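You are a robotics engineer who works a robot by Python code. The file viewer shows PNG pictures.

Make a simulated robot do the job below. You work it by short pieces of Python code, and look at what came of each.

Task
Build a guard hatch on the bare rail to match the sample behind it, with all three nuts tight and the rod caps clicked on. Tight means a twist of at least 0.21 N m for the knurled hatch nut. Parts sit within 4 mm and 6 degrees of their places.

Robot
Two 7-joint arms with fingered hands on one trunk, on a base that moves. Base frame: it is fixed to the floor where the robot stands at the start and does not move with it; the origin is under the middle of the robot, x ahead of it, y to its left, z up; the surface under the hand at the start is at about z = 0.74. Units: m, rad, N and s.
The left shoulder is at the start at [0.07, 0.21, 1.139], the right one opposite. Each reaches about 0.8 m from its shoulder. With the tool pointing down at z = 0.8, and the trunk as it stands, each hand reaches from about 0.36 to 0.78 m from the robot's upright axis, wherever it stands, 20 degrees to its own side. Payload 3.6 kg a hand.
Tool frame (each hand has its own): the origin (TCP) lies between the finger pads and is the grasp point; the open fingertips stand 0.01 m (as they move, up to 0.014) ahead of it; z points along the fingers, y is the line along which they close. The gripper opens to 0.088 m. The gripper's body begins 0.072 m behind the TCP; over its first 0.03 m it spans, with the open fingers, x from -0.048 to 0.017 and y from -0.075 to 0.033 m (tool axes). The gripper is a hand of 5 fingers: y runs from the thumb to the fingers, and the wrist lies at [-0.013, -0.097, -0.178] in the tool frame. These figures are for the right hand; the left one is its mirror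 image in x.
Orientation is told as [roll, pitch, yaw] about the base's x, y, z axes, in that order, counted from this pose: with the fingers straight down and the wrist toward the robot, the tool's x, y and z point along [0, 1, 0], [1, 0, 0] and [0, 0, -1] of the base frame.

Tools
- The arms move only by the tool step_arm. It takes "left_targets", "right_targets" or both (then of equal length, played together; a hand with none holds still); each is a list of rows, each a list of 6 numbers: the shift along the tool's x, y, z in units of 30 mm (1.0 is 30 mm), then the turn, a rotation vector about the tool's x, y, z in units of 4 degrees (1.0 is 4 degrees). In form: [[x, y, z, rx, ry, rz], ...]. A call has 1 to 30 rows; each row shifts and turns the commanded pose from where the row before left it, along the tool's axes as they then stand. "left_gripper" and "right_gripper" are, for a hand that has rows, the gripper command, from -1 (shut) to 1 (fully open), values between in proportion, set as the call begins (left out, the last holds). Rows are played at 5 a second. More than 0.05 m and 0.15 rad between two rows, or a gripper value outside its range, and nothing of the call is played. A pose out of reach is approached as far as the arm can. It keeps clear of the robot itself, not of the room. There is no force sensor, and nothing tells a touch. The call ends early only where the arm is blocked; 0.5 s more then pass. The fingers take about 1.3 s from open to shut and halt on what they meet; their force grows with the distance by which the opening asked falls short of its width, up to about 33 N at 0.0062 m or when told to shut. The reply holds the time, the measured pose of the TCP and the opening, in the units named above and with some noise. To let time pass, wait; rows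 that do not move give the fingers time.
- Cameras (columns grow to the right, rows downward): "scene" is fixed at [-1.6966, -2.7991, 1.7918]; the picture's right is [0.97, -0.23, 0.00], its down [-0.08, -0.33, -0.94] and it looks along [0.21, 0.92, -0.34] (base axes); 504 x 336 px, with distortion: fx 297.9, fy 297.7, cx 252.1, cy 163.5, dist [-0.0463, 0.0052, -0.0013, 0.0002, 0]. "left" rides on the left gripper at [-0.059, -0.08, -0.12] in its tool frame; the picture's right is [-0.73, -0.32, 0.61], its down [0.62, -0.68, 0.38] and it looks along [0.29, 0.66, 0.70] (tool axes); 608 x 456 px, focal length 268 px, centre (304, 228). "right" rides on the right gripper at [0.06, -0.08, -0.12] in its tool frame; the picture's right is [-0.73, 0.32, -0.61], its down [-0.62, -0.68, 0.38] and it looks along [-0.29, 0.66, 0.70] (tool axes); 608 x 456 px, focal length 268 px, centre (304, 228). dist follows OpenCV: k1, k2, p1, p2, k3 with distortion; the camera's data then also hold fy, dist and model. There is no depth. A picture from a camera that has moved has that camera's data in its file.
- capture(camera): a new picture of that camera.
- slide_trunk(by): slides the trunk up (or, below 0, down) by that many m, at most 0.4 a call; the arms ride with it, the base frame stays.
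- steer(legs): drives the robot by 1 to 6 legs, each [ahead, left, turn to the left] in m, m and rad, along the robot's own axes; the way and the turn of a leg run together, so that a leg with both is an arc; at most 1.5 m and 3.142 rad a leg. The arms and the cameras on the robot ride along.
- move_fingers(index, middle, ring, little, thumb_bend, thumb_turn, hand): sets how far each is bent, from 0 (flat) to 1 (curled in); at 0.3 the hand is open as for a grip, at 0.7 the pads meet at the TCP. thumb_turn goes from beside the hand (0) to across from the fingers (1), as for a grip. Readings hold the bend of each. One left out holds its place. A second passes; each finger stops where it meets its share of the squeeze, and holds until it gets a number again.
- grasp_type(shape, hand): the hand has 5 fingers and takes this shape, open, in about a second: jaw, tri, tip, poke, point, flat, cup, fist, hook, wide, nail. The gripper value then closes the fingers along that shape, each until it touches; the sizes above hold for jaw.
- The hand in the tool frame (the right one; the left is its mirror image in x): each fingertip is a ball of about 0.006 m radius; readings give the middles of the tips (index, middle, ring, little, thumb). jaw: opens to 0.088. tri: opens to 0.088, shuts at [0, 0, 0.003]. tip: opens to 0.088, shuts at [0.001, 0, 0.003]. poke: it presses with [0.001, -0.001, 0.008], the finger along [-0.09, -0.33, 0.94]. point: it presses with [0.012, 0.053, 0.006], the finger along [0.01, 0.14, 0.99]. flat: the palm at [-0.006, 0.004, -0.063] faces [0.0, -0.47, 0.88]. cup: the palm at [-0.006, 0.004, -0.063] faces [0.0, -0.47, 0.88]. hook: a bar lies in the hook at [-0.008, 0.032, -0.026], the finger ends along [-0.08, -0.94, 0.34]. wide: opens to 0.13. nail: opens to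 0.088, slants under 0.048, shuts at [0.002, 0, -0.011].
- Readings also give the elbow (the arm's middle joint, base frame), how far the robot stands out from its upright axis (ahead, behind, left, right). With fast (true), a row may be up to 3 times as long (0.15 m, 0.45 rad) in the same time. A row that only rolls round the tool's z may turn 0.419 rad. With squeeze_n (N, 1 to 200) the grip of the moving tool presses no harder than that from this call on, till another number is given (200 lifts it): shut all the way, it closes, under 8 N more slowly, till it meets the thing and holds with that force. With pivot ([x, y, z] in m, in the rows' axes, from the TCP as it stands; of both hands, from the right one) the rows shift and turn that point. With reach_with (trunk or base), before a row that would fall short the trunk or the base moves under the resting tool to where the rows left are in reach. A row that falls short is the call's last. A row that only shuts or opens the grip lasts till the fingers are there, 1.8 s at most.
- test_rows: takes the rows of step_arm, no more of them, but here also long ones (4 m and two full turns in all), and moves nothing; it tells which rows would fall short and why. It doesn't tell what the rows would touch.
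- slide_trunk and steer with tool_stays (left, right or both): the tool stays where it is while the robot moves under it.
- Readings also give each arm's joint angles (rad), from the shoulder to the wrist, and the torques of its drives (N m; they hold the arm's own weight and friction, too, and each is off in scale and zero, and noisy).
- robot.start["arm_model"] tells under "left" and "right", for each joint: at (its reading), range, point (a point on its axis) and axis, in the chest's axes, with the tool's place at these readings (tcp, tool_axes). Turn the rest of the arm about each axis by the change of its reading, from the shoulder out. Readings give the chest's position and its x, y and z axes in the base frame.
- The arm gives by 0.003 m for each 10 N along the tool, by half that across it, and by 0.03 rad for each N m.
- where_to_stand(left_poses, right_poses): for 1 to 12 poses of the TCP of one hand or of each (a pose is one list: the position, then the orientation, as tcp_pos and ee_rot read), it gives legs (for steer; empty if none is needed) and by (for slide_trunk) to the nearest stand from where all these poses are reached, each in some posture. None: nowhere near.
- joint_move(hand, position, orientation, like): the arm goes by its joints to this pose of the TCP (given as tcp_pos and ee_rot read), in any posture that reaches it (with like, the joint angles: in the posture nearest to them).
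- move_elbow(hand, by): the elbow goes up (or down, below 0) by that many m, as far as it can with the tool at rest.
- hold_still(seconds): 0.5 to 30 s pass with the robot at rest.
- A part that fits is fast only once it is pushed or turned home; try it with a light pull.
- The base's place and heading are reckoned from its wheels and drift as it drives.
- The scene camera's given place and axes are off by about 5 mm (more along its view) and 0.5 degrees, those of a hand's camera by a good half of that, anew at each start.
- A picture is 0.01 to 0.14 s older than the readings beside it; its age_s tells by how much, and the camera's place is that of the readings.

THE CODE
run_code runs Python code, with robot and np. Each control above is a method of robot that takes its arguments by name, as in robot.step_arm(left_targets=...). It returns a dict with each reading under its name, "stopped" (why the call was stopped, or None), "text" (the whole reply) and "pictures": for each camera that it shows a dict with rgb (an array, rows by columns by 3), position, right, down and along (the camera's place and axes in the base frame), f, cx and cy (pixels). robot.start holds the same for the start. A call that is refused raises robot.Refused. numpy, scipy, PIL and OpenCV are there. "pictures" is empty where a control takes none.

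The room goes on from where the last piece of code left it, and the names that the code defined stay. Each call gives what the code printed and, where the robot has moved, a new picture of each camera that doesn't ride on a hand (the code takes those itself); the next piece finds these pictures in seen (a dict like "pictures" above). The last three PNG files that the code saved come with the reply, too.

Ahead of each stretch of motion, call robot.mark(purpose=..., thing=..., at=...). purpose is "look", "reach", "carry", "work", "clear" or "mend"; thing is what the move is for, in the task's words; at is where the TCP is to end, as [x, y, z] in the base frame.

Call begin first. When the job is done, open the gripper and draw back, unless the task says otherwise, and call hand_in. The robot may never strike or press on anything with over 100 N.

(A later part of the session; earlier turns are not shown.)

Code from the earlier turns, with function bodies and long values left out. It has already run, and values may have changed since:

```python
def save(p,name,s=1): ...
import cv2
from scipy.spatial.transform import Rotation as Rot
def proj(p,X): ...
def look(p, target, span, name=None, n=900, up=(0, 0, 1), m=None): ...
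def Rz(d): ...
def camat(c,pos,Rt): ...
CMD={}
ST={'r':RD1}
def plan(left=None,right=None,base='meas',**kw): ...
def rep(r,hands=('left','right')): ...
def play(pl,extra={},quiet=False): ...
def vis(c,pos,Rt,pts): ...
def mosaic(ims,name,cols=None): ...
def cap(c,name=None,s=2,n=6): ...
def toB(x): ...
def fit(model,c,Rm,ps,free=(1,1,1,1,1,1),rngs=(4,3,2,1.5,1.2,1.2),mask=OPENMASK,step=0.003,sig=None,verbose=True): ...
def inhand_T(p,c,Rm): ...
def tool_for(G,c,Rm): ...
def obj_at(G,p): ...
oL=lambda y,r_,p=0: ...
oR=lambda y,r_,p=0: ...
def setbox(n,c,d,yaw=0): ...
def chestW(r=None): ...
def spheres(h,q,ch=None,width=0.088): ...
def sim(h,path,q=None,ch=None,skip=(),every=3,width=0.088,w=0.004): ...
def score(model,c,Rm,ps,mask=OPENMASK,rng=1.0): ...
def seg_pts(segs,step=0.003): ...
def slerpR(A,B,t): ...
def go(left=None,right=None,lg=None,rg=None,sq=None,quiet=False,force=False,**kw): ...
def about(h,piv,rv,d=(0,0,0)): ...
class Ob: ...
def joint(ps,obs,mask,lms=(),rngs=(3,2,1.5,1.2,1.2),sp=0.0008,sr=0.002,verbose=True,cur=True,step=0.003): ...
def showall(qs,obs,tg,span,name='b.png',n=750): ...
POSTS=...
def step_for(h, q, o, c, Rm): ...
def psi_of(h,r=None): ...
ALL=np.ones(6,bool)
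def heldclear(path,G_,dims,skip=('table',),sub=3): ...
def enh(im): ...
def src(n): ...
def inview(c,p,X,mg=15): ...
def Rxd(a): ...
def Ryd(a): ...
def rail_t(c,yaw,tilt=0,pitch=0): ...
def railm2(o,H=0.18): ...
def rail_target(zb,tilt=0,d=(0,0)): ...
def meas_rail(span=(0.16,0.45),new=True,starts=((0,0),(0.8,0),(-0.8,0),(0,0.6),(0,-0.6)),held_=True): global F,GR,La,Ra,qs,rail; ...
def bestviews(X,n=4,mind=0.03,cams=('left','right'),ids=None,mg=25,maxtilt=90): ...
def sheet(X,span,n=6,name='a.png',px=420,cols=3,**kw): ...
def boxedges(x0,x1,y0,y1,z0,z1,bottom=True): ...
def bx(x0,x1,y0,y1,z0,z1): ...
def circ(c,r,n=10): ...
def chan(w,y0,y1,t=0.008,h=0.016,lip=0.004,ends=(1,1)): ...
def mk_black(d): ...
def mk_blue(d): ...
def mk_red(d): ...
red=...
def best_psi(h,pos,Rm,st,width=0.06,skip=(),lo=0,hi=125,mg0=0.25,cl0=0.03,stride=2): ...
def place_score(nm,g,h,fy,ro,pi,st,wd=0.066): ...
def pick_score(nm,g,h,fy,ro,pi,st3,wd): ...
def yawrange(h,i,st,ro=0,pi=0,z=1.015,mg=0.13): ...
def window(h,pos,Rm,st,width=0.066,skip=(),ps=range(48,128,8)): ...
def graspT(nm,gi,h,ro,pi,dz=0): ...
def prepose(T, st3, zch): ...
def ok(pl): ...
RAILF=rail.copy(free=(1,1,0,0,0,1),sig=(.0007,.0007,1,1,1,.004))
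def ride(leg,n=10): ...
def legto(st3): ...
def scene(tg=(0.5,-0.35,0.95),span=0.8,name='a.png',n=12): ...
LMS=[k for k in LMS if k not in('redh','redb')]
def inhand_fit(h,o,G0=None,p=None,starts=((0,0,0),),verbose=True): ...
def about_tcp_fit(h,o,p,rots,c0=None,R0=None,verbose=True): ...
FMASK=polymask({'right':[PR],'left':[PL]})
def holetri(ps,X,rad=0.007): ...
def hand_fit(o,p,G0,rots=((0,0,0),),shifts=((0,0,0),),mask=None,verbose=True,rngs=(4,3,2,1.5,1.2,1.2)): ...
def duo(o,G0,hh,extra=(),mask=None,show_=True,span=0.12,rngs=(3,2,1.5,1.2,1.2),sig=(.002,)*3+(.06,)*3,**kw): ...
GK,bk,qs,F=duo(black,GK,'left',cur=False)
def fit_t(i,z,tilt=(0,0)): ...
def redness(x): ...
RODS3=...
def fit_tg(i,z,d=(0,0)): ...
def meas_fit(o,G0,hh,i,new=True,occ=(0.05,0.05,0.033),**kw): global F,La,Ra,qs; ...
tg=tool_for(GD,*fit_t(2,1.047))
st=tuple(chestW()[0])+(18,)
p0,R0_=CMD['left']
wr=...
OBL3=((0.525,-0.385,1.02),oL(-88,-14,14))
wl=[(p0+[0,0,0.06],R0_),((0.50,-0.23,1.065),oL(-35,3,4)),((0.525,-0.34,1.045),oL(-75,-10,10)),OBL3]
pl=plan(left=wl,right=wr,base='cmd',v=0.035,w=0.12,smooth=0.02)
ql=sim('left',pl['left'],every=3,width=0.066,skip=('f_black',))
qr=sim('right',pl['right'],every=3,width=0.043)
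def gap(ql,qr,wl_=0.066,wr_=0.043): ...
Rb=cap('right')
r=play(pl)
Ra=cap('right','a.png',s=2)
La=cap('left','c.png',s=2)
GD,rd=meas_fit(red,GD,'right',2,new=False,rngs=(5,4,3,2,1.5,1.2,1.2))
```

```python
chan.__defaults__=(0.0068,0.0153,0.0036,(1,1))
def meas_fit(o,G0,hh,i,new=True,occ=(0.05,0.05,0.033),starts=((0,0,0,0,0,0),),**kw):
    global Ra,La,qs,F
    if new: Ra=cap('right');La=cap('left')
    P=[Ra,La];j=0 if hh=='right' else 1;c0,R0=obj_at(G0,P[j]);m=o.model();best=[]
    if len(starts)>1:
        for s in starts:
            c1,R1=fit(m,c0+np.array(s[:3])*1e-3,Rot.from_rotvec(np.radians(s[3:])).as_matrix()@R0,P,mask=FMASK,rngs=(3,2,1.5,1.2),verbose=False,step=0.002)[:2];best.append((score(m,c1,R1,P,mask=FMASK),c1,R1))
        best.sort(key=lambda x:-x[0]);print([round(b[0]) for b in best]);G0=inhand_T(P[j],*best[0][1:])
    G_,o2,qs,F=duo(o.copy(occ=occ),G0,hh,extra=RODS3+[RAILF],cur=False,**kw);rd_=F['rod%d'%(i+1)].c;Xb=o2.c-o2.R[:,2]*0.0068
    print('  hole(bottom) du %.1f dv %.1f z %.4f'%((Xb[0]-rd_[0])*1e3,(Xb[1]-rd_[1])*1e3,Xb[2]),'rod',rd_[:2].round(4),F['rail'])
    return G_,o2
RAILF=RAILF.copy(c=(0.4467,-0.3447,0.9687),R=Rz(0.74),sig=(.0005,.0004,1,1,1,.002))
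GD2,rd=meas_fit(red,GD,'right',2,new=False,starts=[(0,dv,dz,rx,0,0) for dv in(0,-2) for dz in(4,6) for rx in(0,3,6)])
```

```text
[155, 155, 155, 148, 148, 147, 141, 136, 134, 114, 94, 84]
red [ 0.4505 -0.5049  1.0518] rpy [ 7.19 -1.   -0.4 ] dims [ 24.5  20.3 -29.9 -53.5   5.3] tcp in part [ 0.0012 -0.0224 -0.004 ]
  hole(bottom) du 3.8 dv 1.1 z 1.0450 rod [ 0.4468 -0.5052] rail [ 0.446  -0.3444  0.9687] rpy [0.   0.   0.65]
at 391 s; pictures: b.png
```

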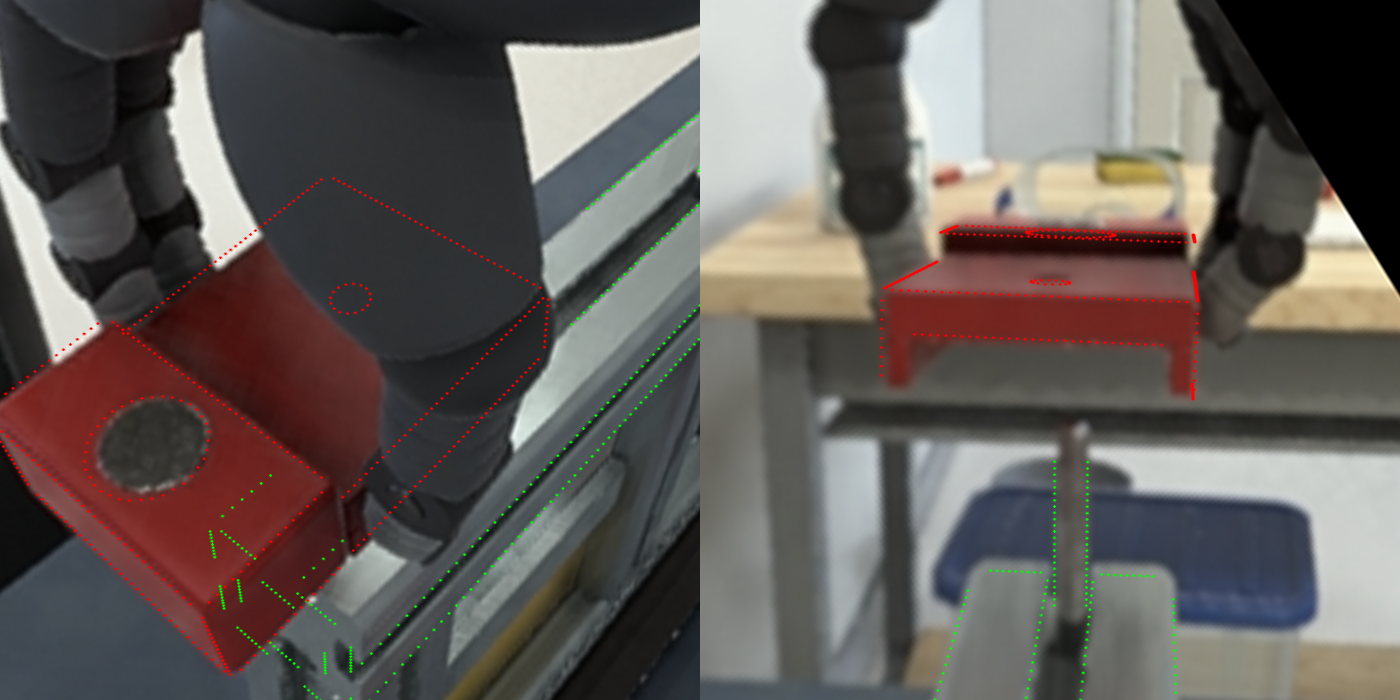

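```python
GD=GD2
a=step_for('right',qs[0],rd,*fit_tg(2,1.037));print(a[0]-CMD['right'][0]);window('right',*a,st,0.043,skip=('rod3',))
go(right=[a],base='cmd',n=4)
GD,rd=meas_fit(red,GD,'right',2,starts=[(0,0,dz,rx,0,0) for dz in(0,1.5) for rx in(0,2.5)],span=(0.16,0.12))
```

```text
[-0.0033 -0.0009 -0.012 ]
48:-0.66/39t 56:-0.54/39t 64:-0.42/39t 72:-0.30/39t 80:-0.18/39t 88:-0.06/39t 96:0.05/39t 104:0.17/39t 112:0.28/39t 120:0.21/39t
right [ 0.4482 -0.5286  1.0345]  err mm [2.1 1.5 0.9] deg [0.13 0.1  0.48] w 0.0434 q [ 1.51  0.77 -2.19  2.01  1.99 -1.13 -1.76] tq [10.2  0.3  4.9  1.1  0.4 -0.6  0.3]
t 392.6 stopped None chest [ 0.1381 -0.4545  1.4031]
[173, 173, 102, 102]
red [ 0.4441 -0.5039  1.0362] rpy [-0.95  0.24  1.41] dims [ 24.5  20.3 -29.9 -53.5   5.3] tcp in part [ 0.002  -0.0226 -0.0021]
  hole(bottom) du -3.9 dv 1.0 z 1.0294 rod [ 0.448 -0.505] rail [ 0.4451 -0.3448  0.9687] rpy [0.   0.   0.69]
at 393 s; pictures: scene, b.png
```

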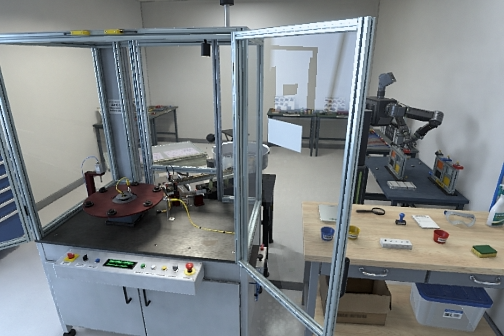

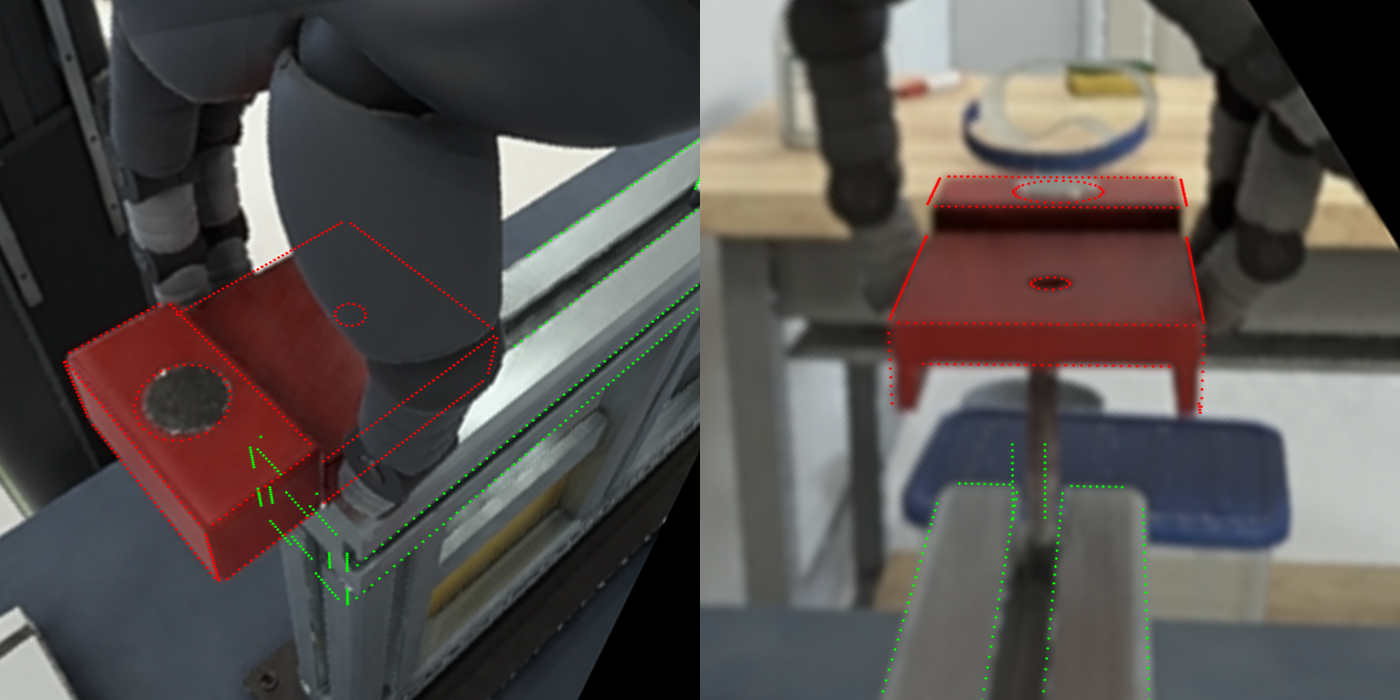

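```python
def meas_fit(o,G0,hh,i,new=True,occ=(0.05,0.05,0.033),starts=((0,0,0,0,0,0),),span=0.12,rngs=(2.5,2,1.5,1.2,1.2),mask=None):
    global Ra,La,qs,F
    if new: Ra=cap('right');La=cap('left')
    mask=mask or FMASK;j=0 if hh=='right' else 1;c0,R0=obj_at(G0,[Ra,La][j])
    P,_=joint([Ra,La],[RAILF.copy(free=(0,)*6),Ob('x',lambda o:[],c0,R0,occ=occ)],mask,LMS,rngs=(4,3,2),verbose=False,cur=False,sp=0.0012)
    c0,R0=obj_at(G0,P[j]);m=o.model();best=[]
    for s in starts:
        c1,R1=fit(m,c0+np.array(s[:3])*1e-3,Rot.from_rotvec(np.radians(s[3:])).as_matrix()@R0,P,mask=mask,rngs=(3,2,1.5,1.2),verbose=False,step=0.002)[:2];best.append((score(m,c1,R1,P,mask=mask),c1,R1))
    best.sort(key=lambda x:-x[0])
    qs,F=joint(P,RODS3+[RAILF,o.copy(c=best[0][1],R=best[0][2],free=ALL,occ=occ,sig=(.002,)*3+(.06,)*3)],mask,LMS,rngs=rngs,step=0.002,verbose=False,cur=False)
    o2=F[o.name];G_=inhand_T(qs[j],o2.c,o2.R);print([round(b[0]) for b in best],o2,'tcp in part',(-G_[1].T@G_[0]).round(4))
    showall(qs,list(F.values()),o2.c-[0,0,0.012],span,n=700)
    rd_=F['rod%d'%(i+1)].c;Xb=o2.c-o2.R[:,2]*0.0068
    print('  hole(bottom) du %.1f dv %.1f z %.4f'%((Xb[0]-rd_[0])*1e3,(Xb[1]-rd_[1])*1e3,Xb[2]),'rod',rd_[:2].round(4),F['rail'])
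    return G_,o2
RAILF=RAILF.copy(c=(0.4462,-0.3444,0.9687),R=Rz(0.62),sig=(.0007,.0005,1,1,1,.003))
GD,rd=meas_fit(red,GD,'right',2,new=False,starts=[(0,0,dz,rx,0,0) for dz in(0,1.5) for rx in(0,2)],span=(0.14,0.1))
```

```text
[160, 158, 158, 158] red [ 0.4456 -0.5077  1.0346] rpy [-1.53  0.16  1.21] dims [ 24.5  20.3 -29.9 -53.5   5.3] tcp in part [ 0.0016 -0.0225 -0.0023]
  hole(bottom) du -1.5 dv -2.7 z 1.0278 rod [ 0.4472 -0.5051] rail [ 0.4468 -0.3445  0.9687] rpy [0.   0.   0.63]
at 393 s; pictures: b.png
```

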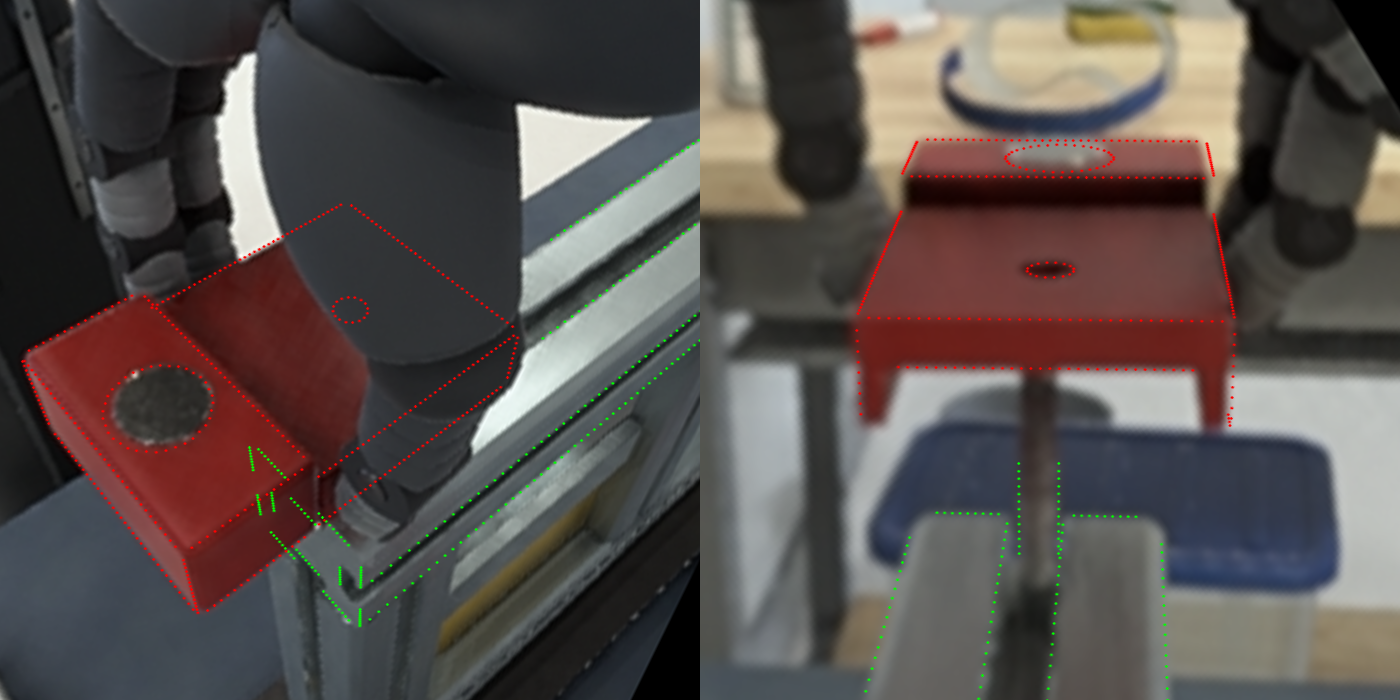

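```python
save(Ra,'a.png',2)
ims=[]
for q in (Ra,qs[0]):
    z=look(q,(0.467,-0.525,0.96),0.08,n=750);im=np.clip(z['rgb'].astype(float)*1.6,0,255).astype(np.uint8)
    for o in [RAILF]+[POSTS[2].copy(c=(0.4475,-0.5059,0.8685),R=Rz(2))]:
        X,T=seg_pts(o.model()(o.R.T@(q['position']-o.c)),0.002)
        for uv in proj(z,X@o.R.T+o.c):
            if np.abs(uv).max()<3000: cv2.circle(im,tuple(uv.astype(int)),1,(0,255,0),-1)
    ims.append(im)
mosaic(ims,'b.png',2);print(Ra['position'],qs[0]['position'],La['position'],qs[1]['position'])
```

```text
[ 0.5289 -0.5762  1.1542] [ 0.5288 -0.5775  1.1524] [ 0.431  -0.2845  1.1028] [ 0.4331 -0.2863  1.1017]
at 393 s; pictures: a.png, b.png
```

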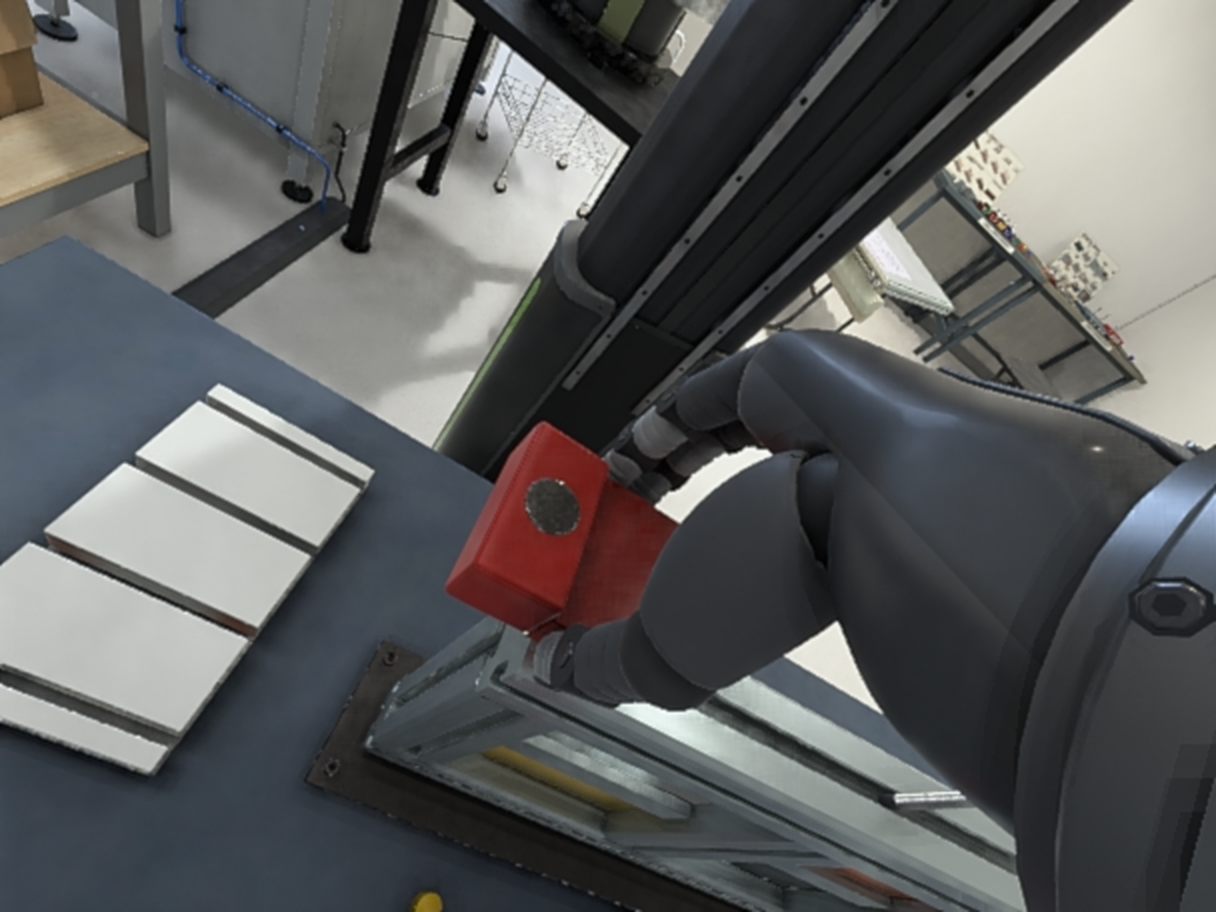

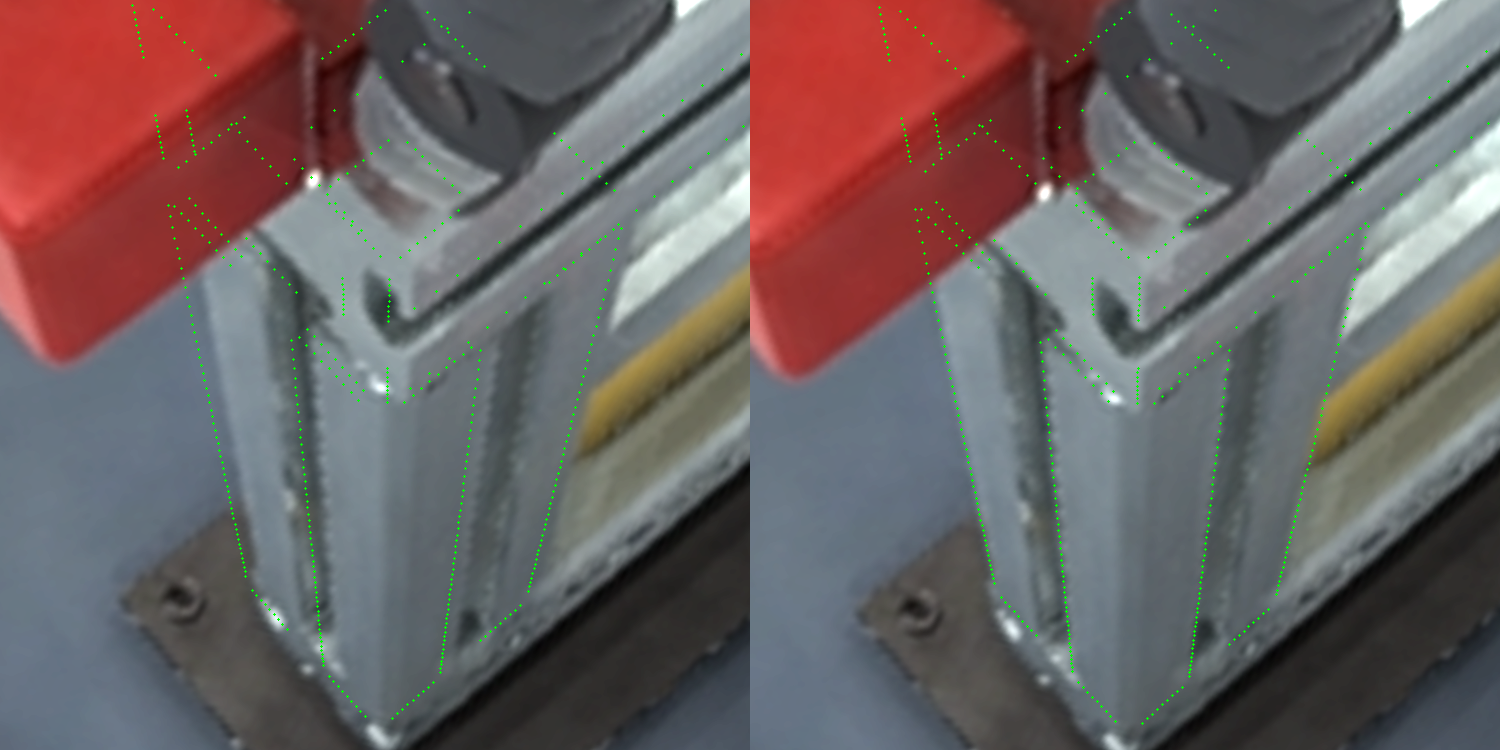

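```python
a=about('right',rd.c,(1.2,0,-0.5),(0.0013,0.0024,-0.0012))
go(right=[a],base='cmd',n=2)
GD,rd=meas_fit(red,GD,'right',2,starts=[(0,0,dz,rx,0,0) for dz in(0,1.5) for rx in(0,2)],span=(0.14,0.1))
```

```text
right [ 0.4489 -0.5278  1.0315]  err mm [ 1.6 -0.  -0.4] deg [-0.04  0.4   0.23] w 0.0434 q [ 1.5   0.78 -2.19  2.    2.   -1.12 -1.78] tq [10.2  1.5  5.4  1.6  0.5 -0.4  0.2]
t 393.3 stopped None chest [ 0.1381 -0.4547  1.4031]
[161, 161, 161, 161] red [ 0.4471 -0.5068  1.0336] rpy [-0.56  0.2   0.65] dims [ 24.5  20.3 -29.9 -53.5   5.3] tcp in part [ 0.0013 -0.0225 -0.0028]
  hole(bottom) du -0.1 dv -1.7 z 1.0268 rod [ 0.4472 -0.5051] rail [ 0.4469 -0.3446  0.9687] rpy [0.   0.   0.63]
at 393 s; pictures: scene, b.png
```

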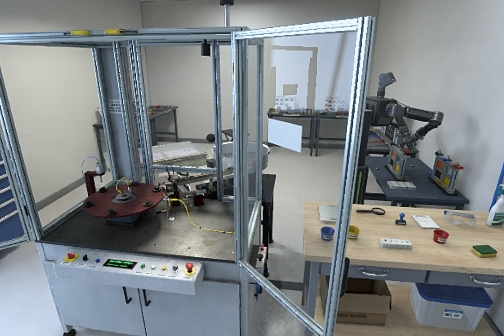

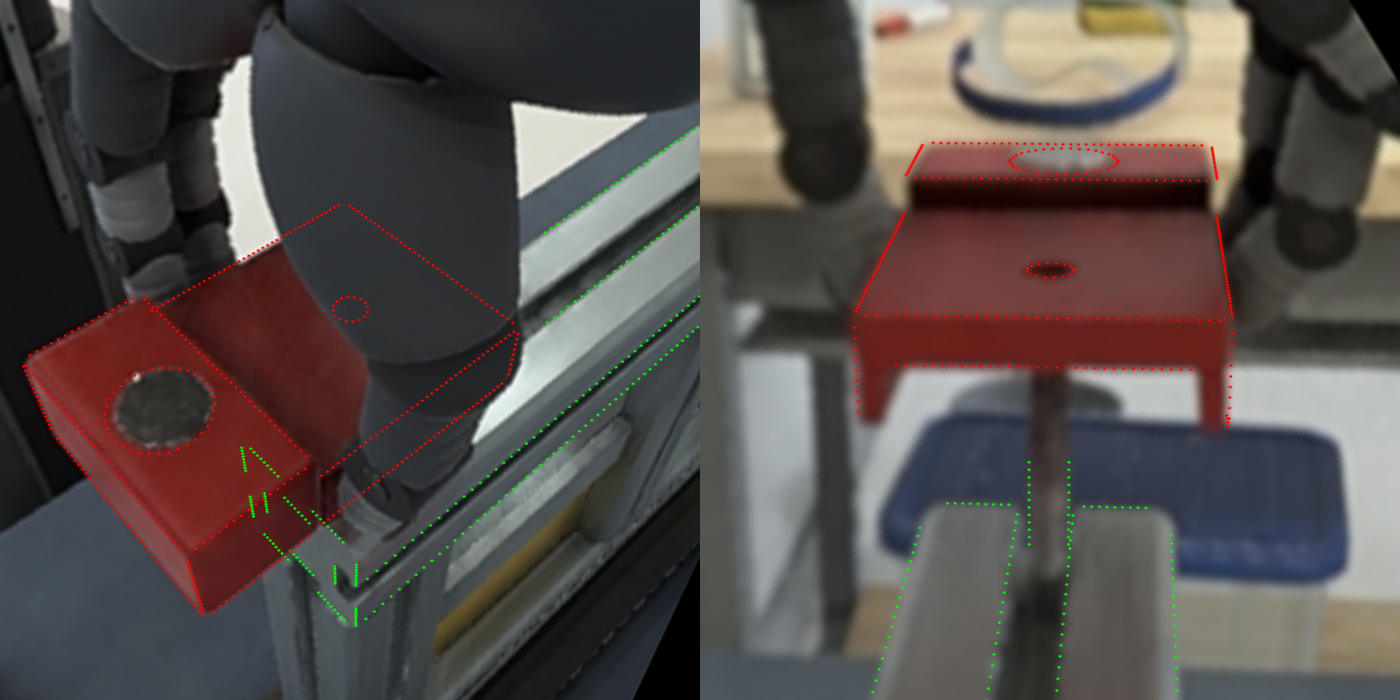

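```python
p0,R0_=CMD['right']
go(right=[(p0+[0.0001,0.0016,-0.0005],R0_,0.0016),(p0+[0.0001,0.0016,-0.009],R0_,0.003)],base='cmd',ease=False,smooth=0)
GD,rd=meas_fit(red,GD,'right',2,starts=[(0,0,dz,rx,0,0) for dz,rx in((0,0),(1.5,2),(3,6),(5,12))],span=(0.14,0.1))
```

```text
right [ 0.4493 -0.5235  1.0228]  err mm [ 2.   2.6 -0.1] deg [0.1  0.43 0.35] w 0.0434 q [ 1.47  0.76 -2.18  1.97  1.99 -1.11 -1.79] tq [10.1  0.4  5.   0.9  0.3 -0.2  0.2]
t 394.5 stopped None chest [ 0.1381 -0.4546  1.4031]
[111, 78, 77, 72] red [ 0.4465 -0.5016  1.0285] rpy [14.02 -0.78  1.65] dims [ 24.5  20.3 -29.9 -53.5   5.3] tcp in part [ 0.0018 -0.0213 -0.0011]
  hole(bottom) du -0.9 dv 5.1 z 1.0219 rod [ 0.4474 -0.5051] rail [ 0.4467 -0.3444  0.9687] rpy [0.   0.   0.63]
at 395 s; pictures: scene, b.png
```

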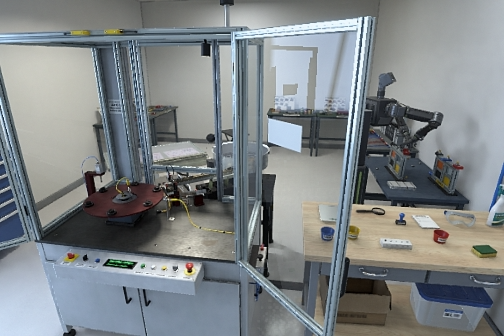

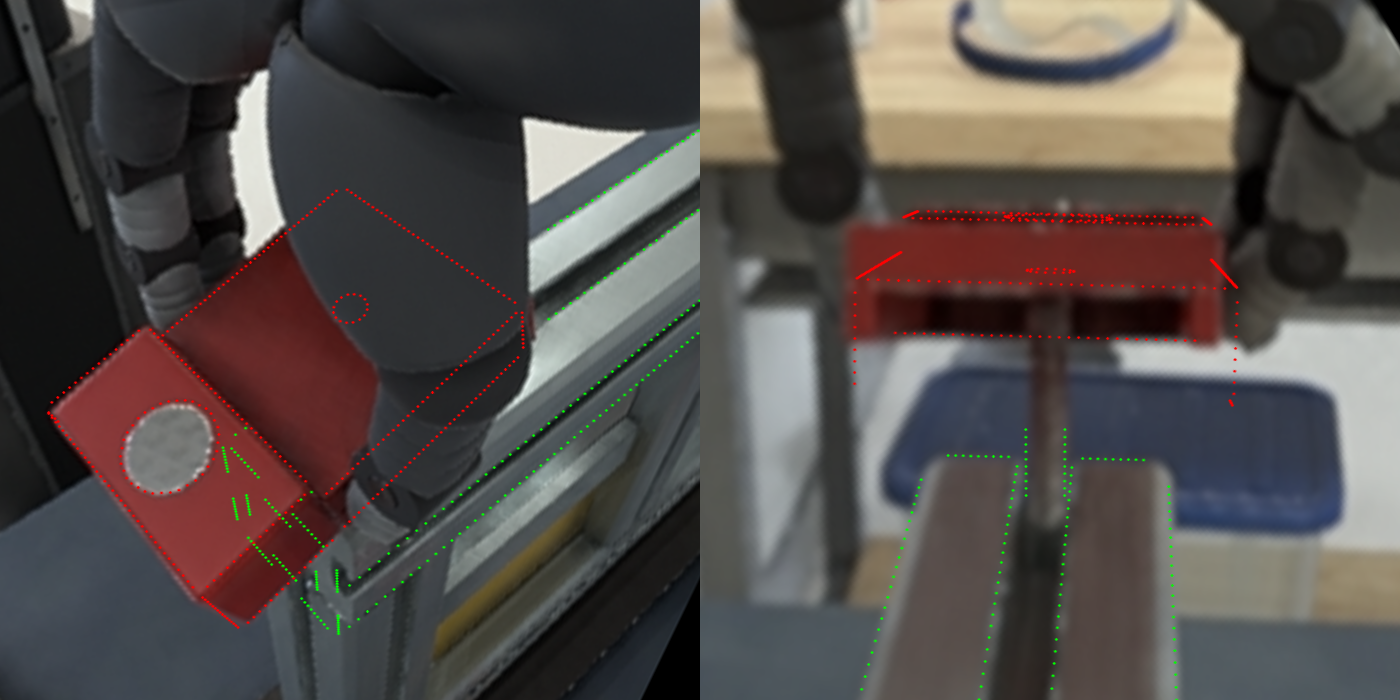

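```python
GD,rd=meas_fit(red,GD,'right',2,new=False,starts=[(du,0,dz,rx,0,0) for du in(0,1.5) for dz,rx in((2,4),(3,7),(4,10),(2,10),(4,5))],span=(0.14,0.1))
tg=tool_for(GD,*fit_t(2,1.035));print(tg[0],Rot.from_matrix(tg[1]@oR(175,0,0).T).as_rotvec()*57.3)
window('right',*tg,st,0.043,skip=('rod3',),ps=range(96,130,4));window('right',tg[0]-[0,0,0.038],tg[1],st,0.043,skip=('rod3',),ps=range(96,130,4));print(psi_of('right'))
```

```text
[115, 115, 105, 105, 102, 98, 98, 94, 91, 75] red [ 0.4467 -0.5025  1.0311] rpy [20.22 -0.24  0.24] dims [ 24.5  20.3 -29.9 -53.5   5.3] tcp in part [ 0.0021 -0.0215 -0.0017]
  hole(bottom) du -0.5 dv 5.0 z 1.0248 rod [ 0.4472 -0.5051] rail [ 0.4468 -0.3445  0.9687] rpy [0.   0.   0.66]
[ 0.4498 -0.5265  1.0333] [-25.7402   3.9844   0.4766]
96:-0.14/36f 100:-0.08/36f 104:-0.03/36f 108:0.02/36f 112:0.07/36f 116:0.12/36f 120:0.17/36f 124:0.19/36f 128:0.12/36f
96:-0.11/-2f 100:-0.05/-2f 104:-0.00/-2f 108:0.05/-2f 112:0.10/-2f 116:0.15/-2f 120:0.20/-2f 124:0.18/-2f 128:0.12/-2f
(0, 112, 0.31)
at 395 s; pictures: b.png
```

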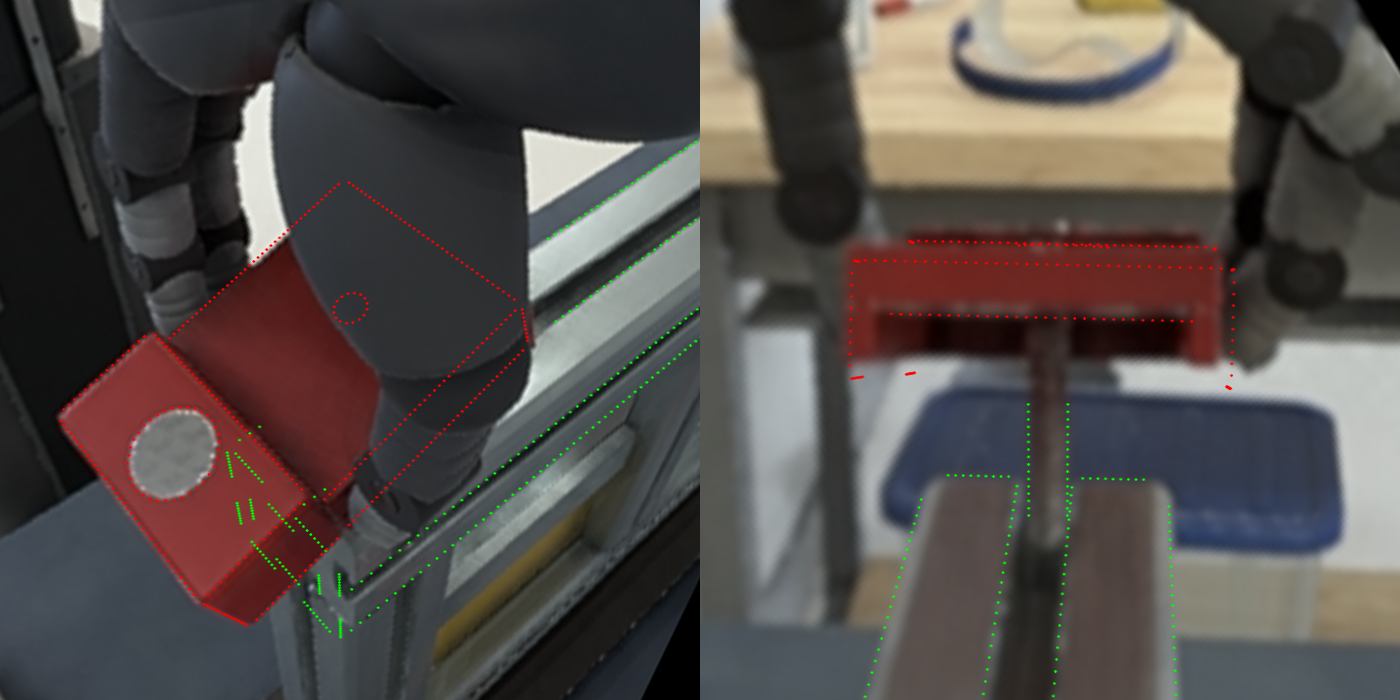

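```python
robot.mark(purpose='mend',thing='red block',at=toB((0.4498,-0.5265,1.034)))
p0,R0_=CMD['right']
a=step_for('right',qs[0],rd,np.array([0.4472,-0.5051,1.0365]),Rz(0.65)@Rxd(-1));print(a[0]-p0)
pl=plan(right=[(p0+[0,0,0.004],R0_,0.004),(a[0],a[1],0.004)],base='cmd',smooth=0,w=0.07);print(len(pl['right']));assert ok(pl)
qr=sim('right',pl['right'],every=0,width=0.05,skip=('rod3',));print(gap(np.array(ST['r']['left_joint angles']),qr))
play(pl);print(psi_of('right'))
GD,rd=meas_fit(red,GD,'right',2,starts=[(du,0,dz,rx,0,0) for du in(0,1.5) for dz,rx in((0,0),(1,3),(-1,-3),(2,5))],span=(0.14,0.1))
```

```text
[ 0.0006 -0.0045  0.013 ]
9
worst [((0.028, 'thumb', 0), 'hatch'), ((0.121, 'kn', 8), 'rod2'), ((0.212, 'wrist', 8), 's_nuts'), ((0.216, 'cam', 0), 's_blue')]
(0.053, 'kn', 'ring')
right [ 0.4494 -0.5294  1.0365]  err mm [1.4 1.2 0.5] deg [0.03 0.06 0.06] w 0.0434 q [ 1.51  0.55 -2.23  1.87  2.06 -1.29 -1.52] tq [11.7 -0.   5.3  0.6  0.6 -0.7  0.3]
t 396.6 stopped None chest [ 0.1392 -0.4554  1.4055]
(0, 116, 0.13)
[164, 163, 158, 148, 114, 111, 102, 101] red [ 0.4482 -0.5062  1.0362] rpy [-5.38  0.56 -1.61] dims [ 24.5  20.3 -29.9 -53.5   5.3] tcp in part [ 0.0015 -0.0224 -0.0015]
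  hole(bottom) du 0.7 dv -1.8 z 1.0295 rod [ 0.4474 -0.5051] rail [ 0.4467 -0.3443  0.9687] rpy [0.   0.   0.64]
at 397 s; pictures: scene, b.png
```

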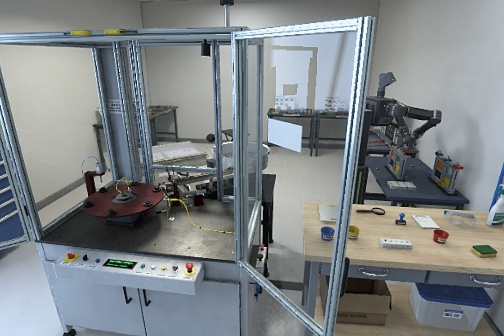

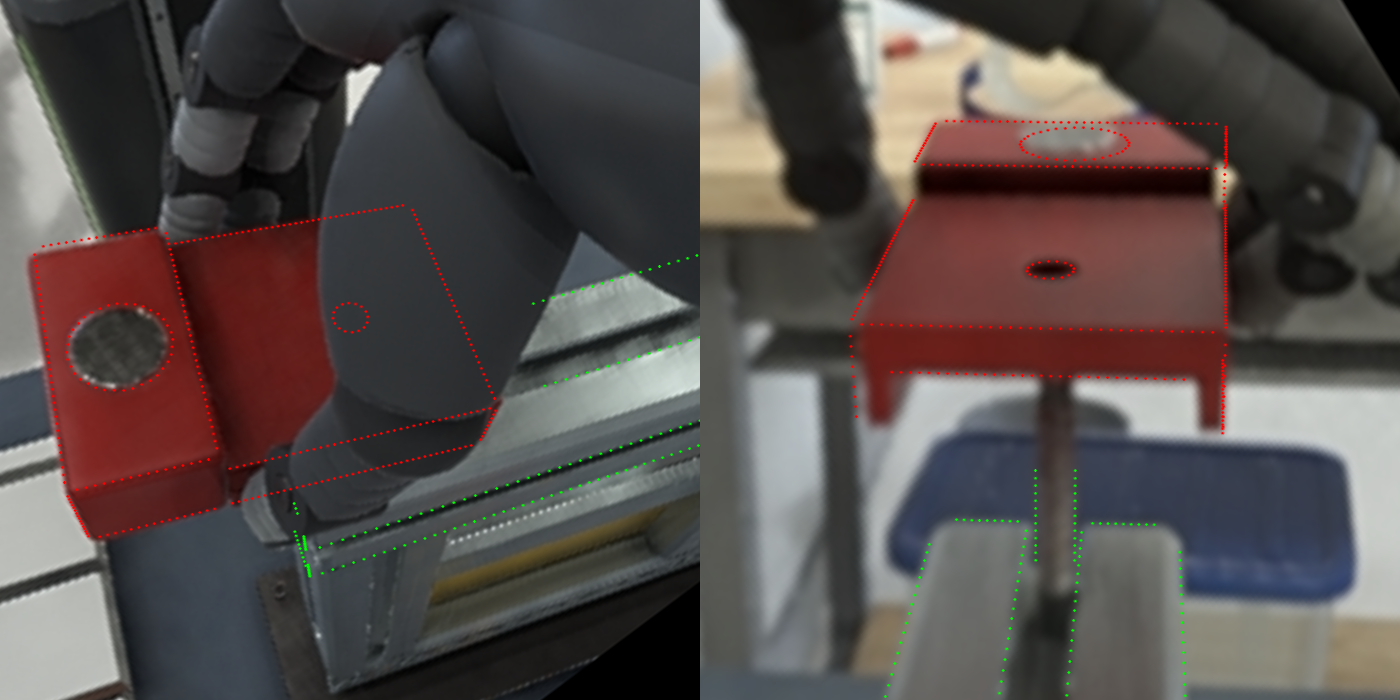

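```python
GD,rd=meas_fit(red,GD,'right',2,starts=[(0,0,0,0,0,0),(0,0,0,0,0,2),(0,0,0,2,0,1.5),(1,0,0,0,0,2),(0,0,0,-2,0,2)],span=(0.14,0.1))
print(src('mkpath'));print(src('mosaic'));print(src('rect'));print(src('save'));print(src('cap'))
```

```text
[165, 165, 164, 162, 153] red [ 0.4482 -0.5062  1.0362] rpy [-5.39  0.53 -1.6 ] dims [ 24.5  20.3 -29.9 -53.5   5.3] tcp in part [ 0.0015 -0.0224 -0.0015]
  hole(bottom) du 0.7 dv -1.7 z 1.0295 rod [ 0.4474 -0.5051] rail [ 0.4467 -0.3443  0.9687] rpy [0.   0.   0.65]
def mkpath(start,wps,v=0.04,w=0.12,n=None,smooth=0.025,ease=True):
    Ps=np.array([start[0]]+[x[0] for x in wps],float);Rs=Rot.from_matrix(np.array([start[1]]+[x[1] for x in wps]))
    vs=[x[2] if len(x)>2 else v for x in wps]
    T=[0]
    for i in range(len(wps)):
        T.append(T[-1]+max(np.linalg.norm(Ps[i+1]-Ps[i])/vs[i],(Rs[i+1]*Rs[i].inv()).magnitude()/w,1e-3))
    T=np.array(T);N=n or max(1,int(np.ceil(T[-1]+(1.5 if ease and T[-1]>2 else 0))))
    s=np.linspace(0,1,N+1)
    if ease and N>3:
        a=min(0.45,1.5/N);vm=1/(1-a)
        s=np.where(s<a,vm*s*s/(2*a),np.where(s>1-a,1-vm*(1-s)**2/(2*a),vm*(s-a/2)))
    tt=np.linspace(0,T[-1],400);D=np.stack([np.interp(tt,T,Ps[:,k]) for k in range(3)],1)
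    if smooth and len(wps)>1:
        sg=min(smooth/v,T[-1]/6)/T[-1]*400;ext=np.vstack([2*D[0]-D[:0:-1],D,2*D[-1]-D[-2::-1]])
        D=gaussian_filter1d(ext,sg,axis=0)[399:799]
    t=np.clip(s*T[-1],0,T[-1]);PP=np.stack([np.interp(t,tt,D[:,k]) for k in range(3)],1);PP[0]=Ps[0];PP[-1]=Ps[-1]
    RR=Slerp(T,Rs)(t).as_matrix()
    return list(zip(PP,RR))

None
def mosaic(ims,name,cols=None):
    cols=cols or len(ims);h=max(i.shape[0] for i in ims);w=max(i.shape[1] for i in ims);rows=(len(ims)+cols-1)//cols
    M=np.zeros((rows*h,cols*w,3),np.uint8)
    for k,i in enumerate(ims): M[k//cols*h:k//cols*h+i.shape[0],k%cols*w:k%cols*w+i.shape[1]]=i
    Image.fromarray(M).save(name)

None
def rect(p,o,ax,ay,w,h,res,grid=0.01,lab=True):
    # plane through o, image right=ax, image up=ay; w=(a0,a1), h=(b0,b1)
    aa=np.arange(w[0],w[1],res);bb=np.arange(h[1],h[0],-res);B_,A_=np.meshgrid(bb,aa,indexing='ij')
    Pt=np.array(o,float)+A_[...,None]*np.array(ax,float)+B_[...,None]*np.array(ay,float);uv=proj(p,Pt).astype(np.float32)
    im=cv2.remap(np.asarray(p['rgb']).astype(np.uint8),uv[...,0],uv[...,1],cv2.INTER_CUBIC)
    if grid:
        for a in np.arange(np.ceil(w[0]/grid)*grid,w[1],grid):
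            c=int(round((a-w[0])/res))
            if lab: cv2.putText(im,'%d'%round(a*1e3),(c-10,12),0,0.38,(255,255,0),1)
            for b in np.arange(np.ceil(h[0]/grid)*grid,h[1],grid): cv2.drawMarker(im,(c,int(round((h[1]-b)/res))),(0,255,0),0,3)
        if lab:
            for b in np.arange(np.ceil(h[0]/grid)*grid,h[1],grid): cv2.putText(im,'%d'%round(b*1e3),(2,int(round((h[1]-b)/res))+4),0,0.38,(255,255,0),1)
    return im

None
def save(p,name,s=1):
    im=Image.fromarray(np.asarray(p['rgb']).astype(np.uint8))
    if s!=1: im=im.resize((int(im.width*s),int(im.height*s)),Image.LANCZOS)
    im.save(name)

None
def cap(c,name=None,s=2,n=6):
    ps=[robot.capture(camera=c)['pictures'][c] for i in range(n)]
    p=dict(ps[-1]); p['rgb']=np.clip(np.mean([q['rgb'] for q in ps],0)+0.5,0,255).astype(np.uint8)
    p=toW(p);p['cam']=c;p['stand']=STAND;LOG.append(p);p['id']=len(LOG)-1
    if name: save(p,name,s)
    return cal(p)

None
at 397 s; pictures: b.png
```

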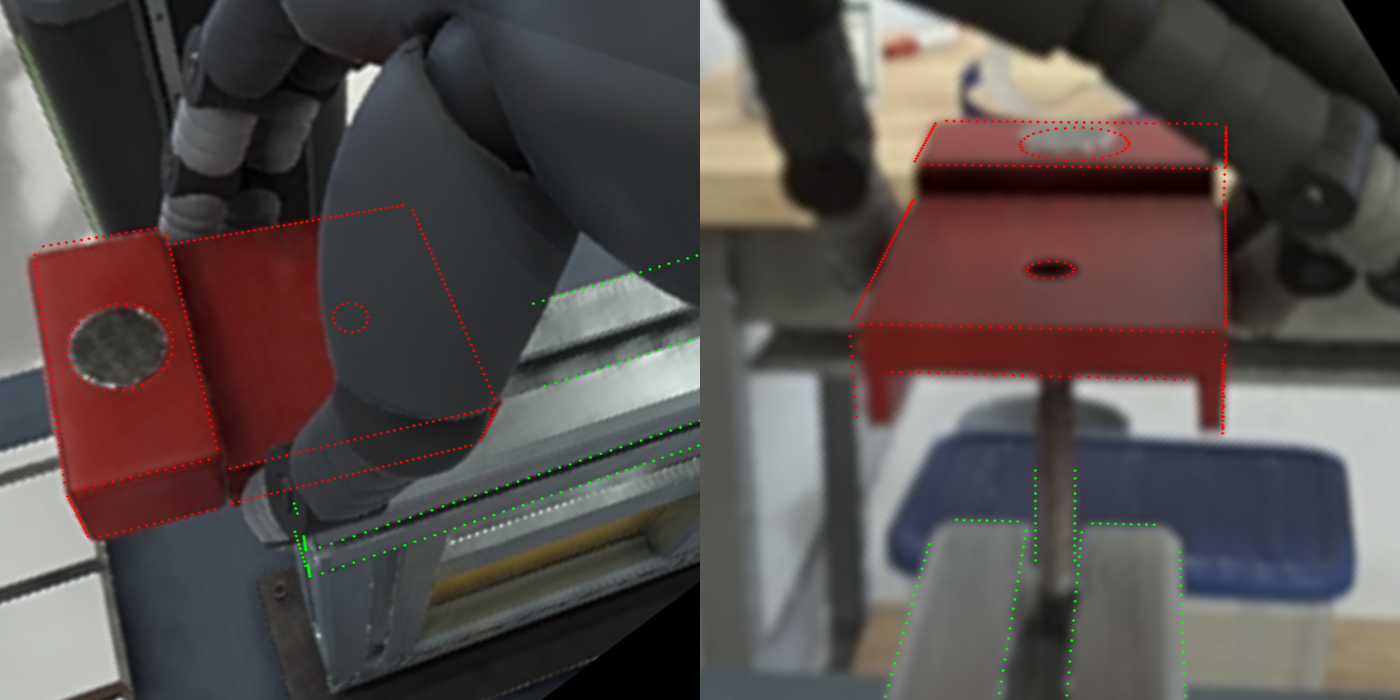

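```python
tg=step_for('right',qs[0],rd,np.array([F['rod3'].c[0],F['rod3'].c[1]-0.0003,1.0345]),Rz(0.2)@Rxd(-0.5))
print(tg[0]-CMD['right'][0]);print(window('right',tg[0],tg[1],st,0.045) if True else '')
robot.mark(purpose='carry',thing='red block',at=toB(tg[0]))
r=go(right=[tg],base='cmd',v=0.01,w=0.03)
GD,rd=meas_fit(red,GD,'right',2,starts=[(0,0,0,0,0,0),(0,0,0,0,0,2),(0,0,0,2,0,1.5),(1,0,0,0,0,2),(0,0,0,-2,0,2)],span=(0.14,0.1))
```

```text
[-0.0001  0.0009 -0.0036]
48:-0.78/17f 56:-0.67/17f 64:-0.56/17f 72:-0.44/17f 80:-0.32/17f 88:-0.21/17f 96:-0.10/17f 104:0.01/17f 112:0.12/17f 120:0.23/17f
None
right [ 0.4495 -0.5303  1.0325]  err mm [ 1.7 -0.6  0.2] deg [-0.31  0.34  0.08] w 0.0434 q [ 1.5   0.58 -2.22  1.9   2.02 -1.26 -1.57] tq [11.6  1.   5.3  1.1  0.4 -0.6  0.2]
t 397.8 stopped None chest [ 0.1392 -0.4556  1.4055]
[165, 165, 164, 164, 151] red [ 0.4477 -0.508   1.0341] rpy [-1.    0.02  1.  ] dims [ 24.5  20.3 -29.9 -53.5   5.3] tcp in part [ 0.0013 -0.0217 -0.0019]
  hole(bottom) du 0.3 dv -3.1 z 1.0273 rod [ 0.4474 -0.5051] rail [ 0.4467 -0.3444  0.9687] rpy [0.   0.   0.63]
at 398 s; pictures: scene, b.png
```

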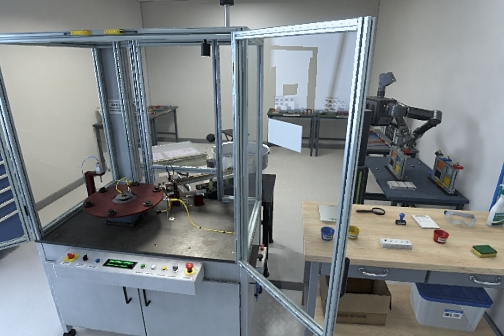

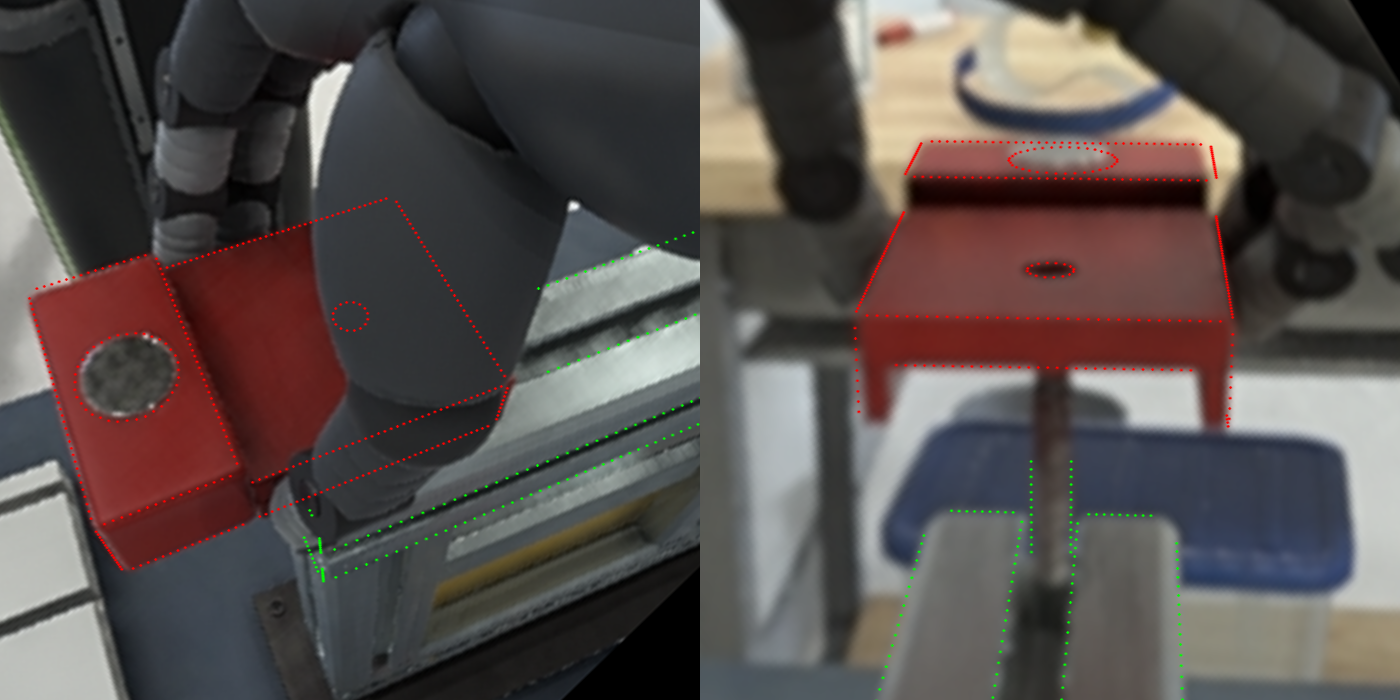

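```python
p0,R0_=CMD['right']
r=go(right=[(p0+[-0.0003,0.003,0],R0_)],base='cmd',v=0.002,n=2)
GD,rd=meas_fit(red,GD,'right',2,starts=[(0,0,0,0,0,0),(0,0,0,0,0,2),(0,1,0,0,0,0),(0,-1,0,0,0,0)],span=(0.14,0.1))
```

```text
right [ 0.4504 -0.525   1.0317]  err mm [ 2.8  1.8 -0.6] deg [-0.25  0.26  0.01] w 0.0434 q [ 1.52  0.56 -2.24  1.9   2.04 -1.24 -1.57] tq [12.   0.2  4.9  0.9  0.5 -0.6  0.3]
t 398.6 stopped None chest [ 0.1383 -0.4546  1.4016]
[170, 170, 169, 169] red [ 0.4476 -0.5032  1.0339] rpy [-0.82 -0.01  1.12] dims [ 24.5  20.3 -29.9 -53.5   5.3] tcp in part [ 0.0013 -0.0216 -0.0019]
  hole(bottom) du 0.1 dv 1.8 z 1.0271 rod [ 0.4474 -0.5051] rail [ 0.4467 -0.3444  0.9687] rpy [0.   0.   0.63]
at 399 s; pictures: scene, b.png
```

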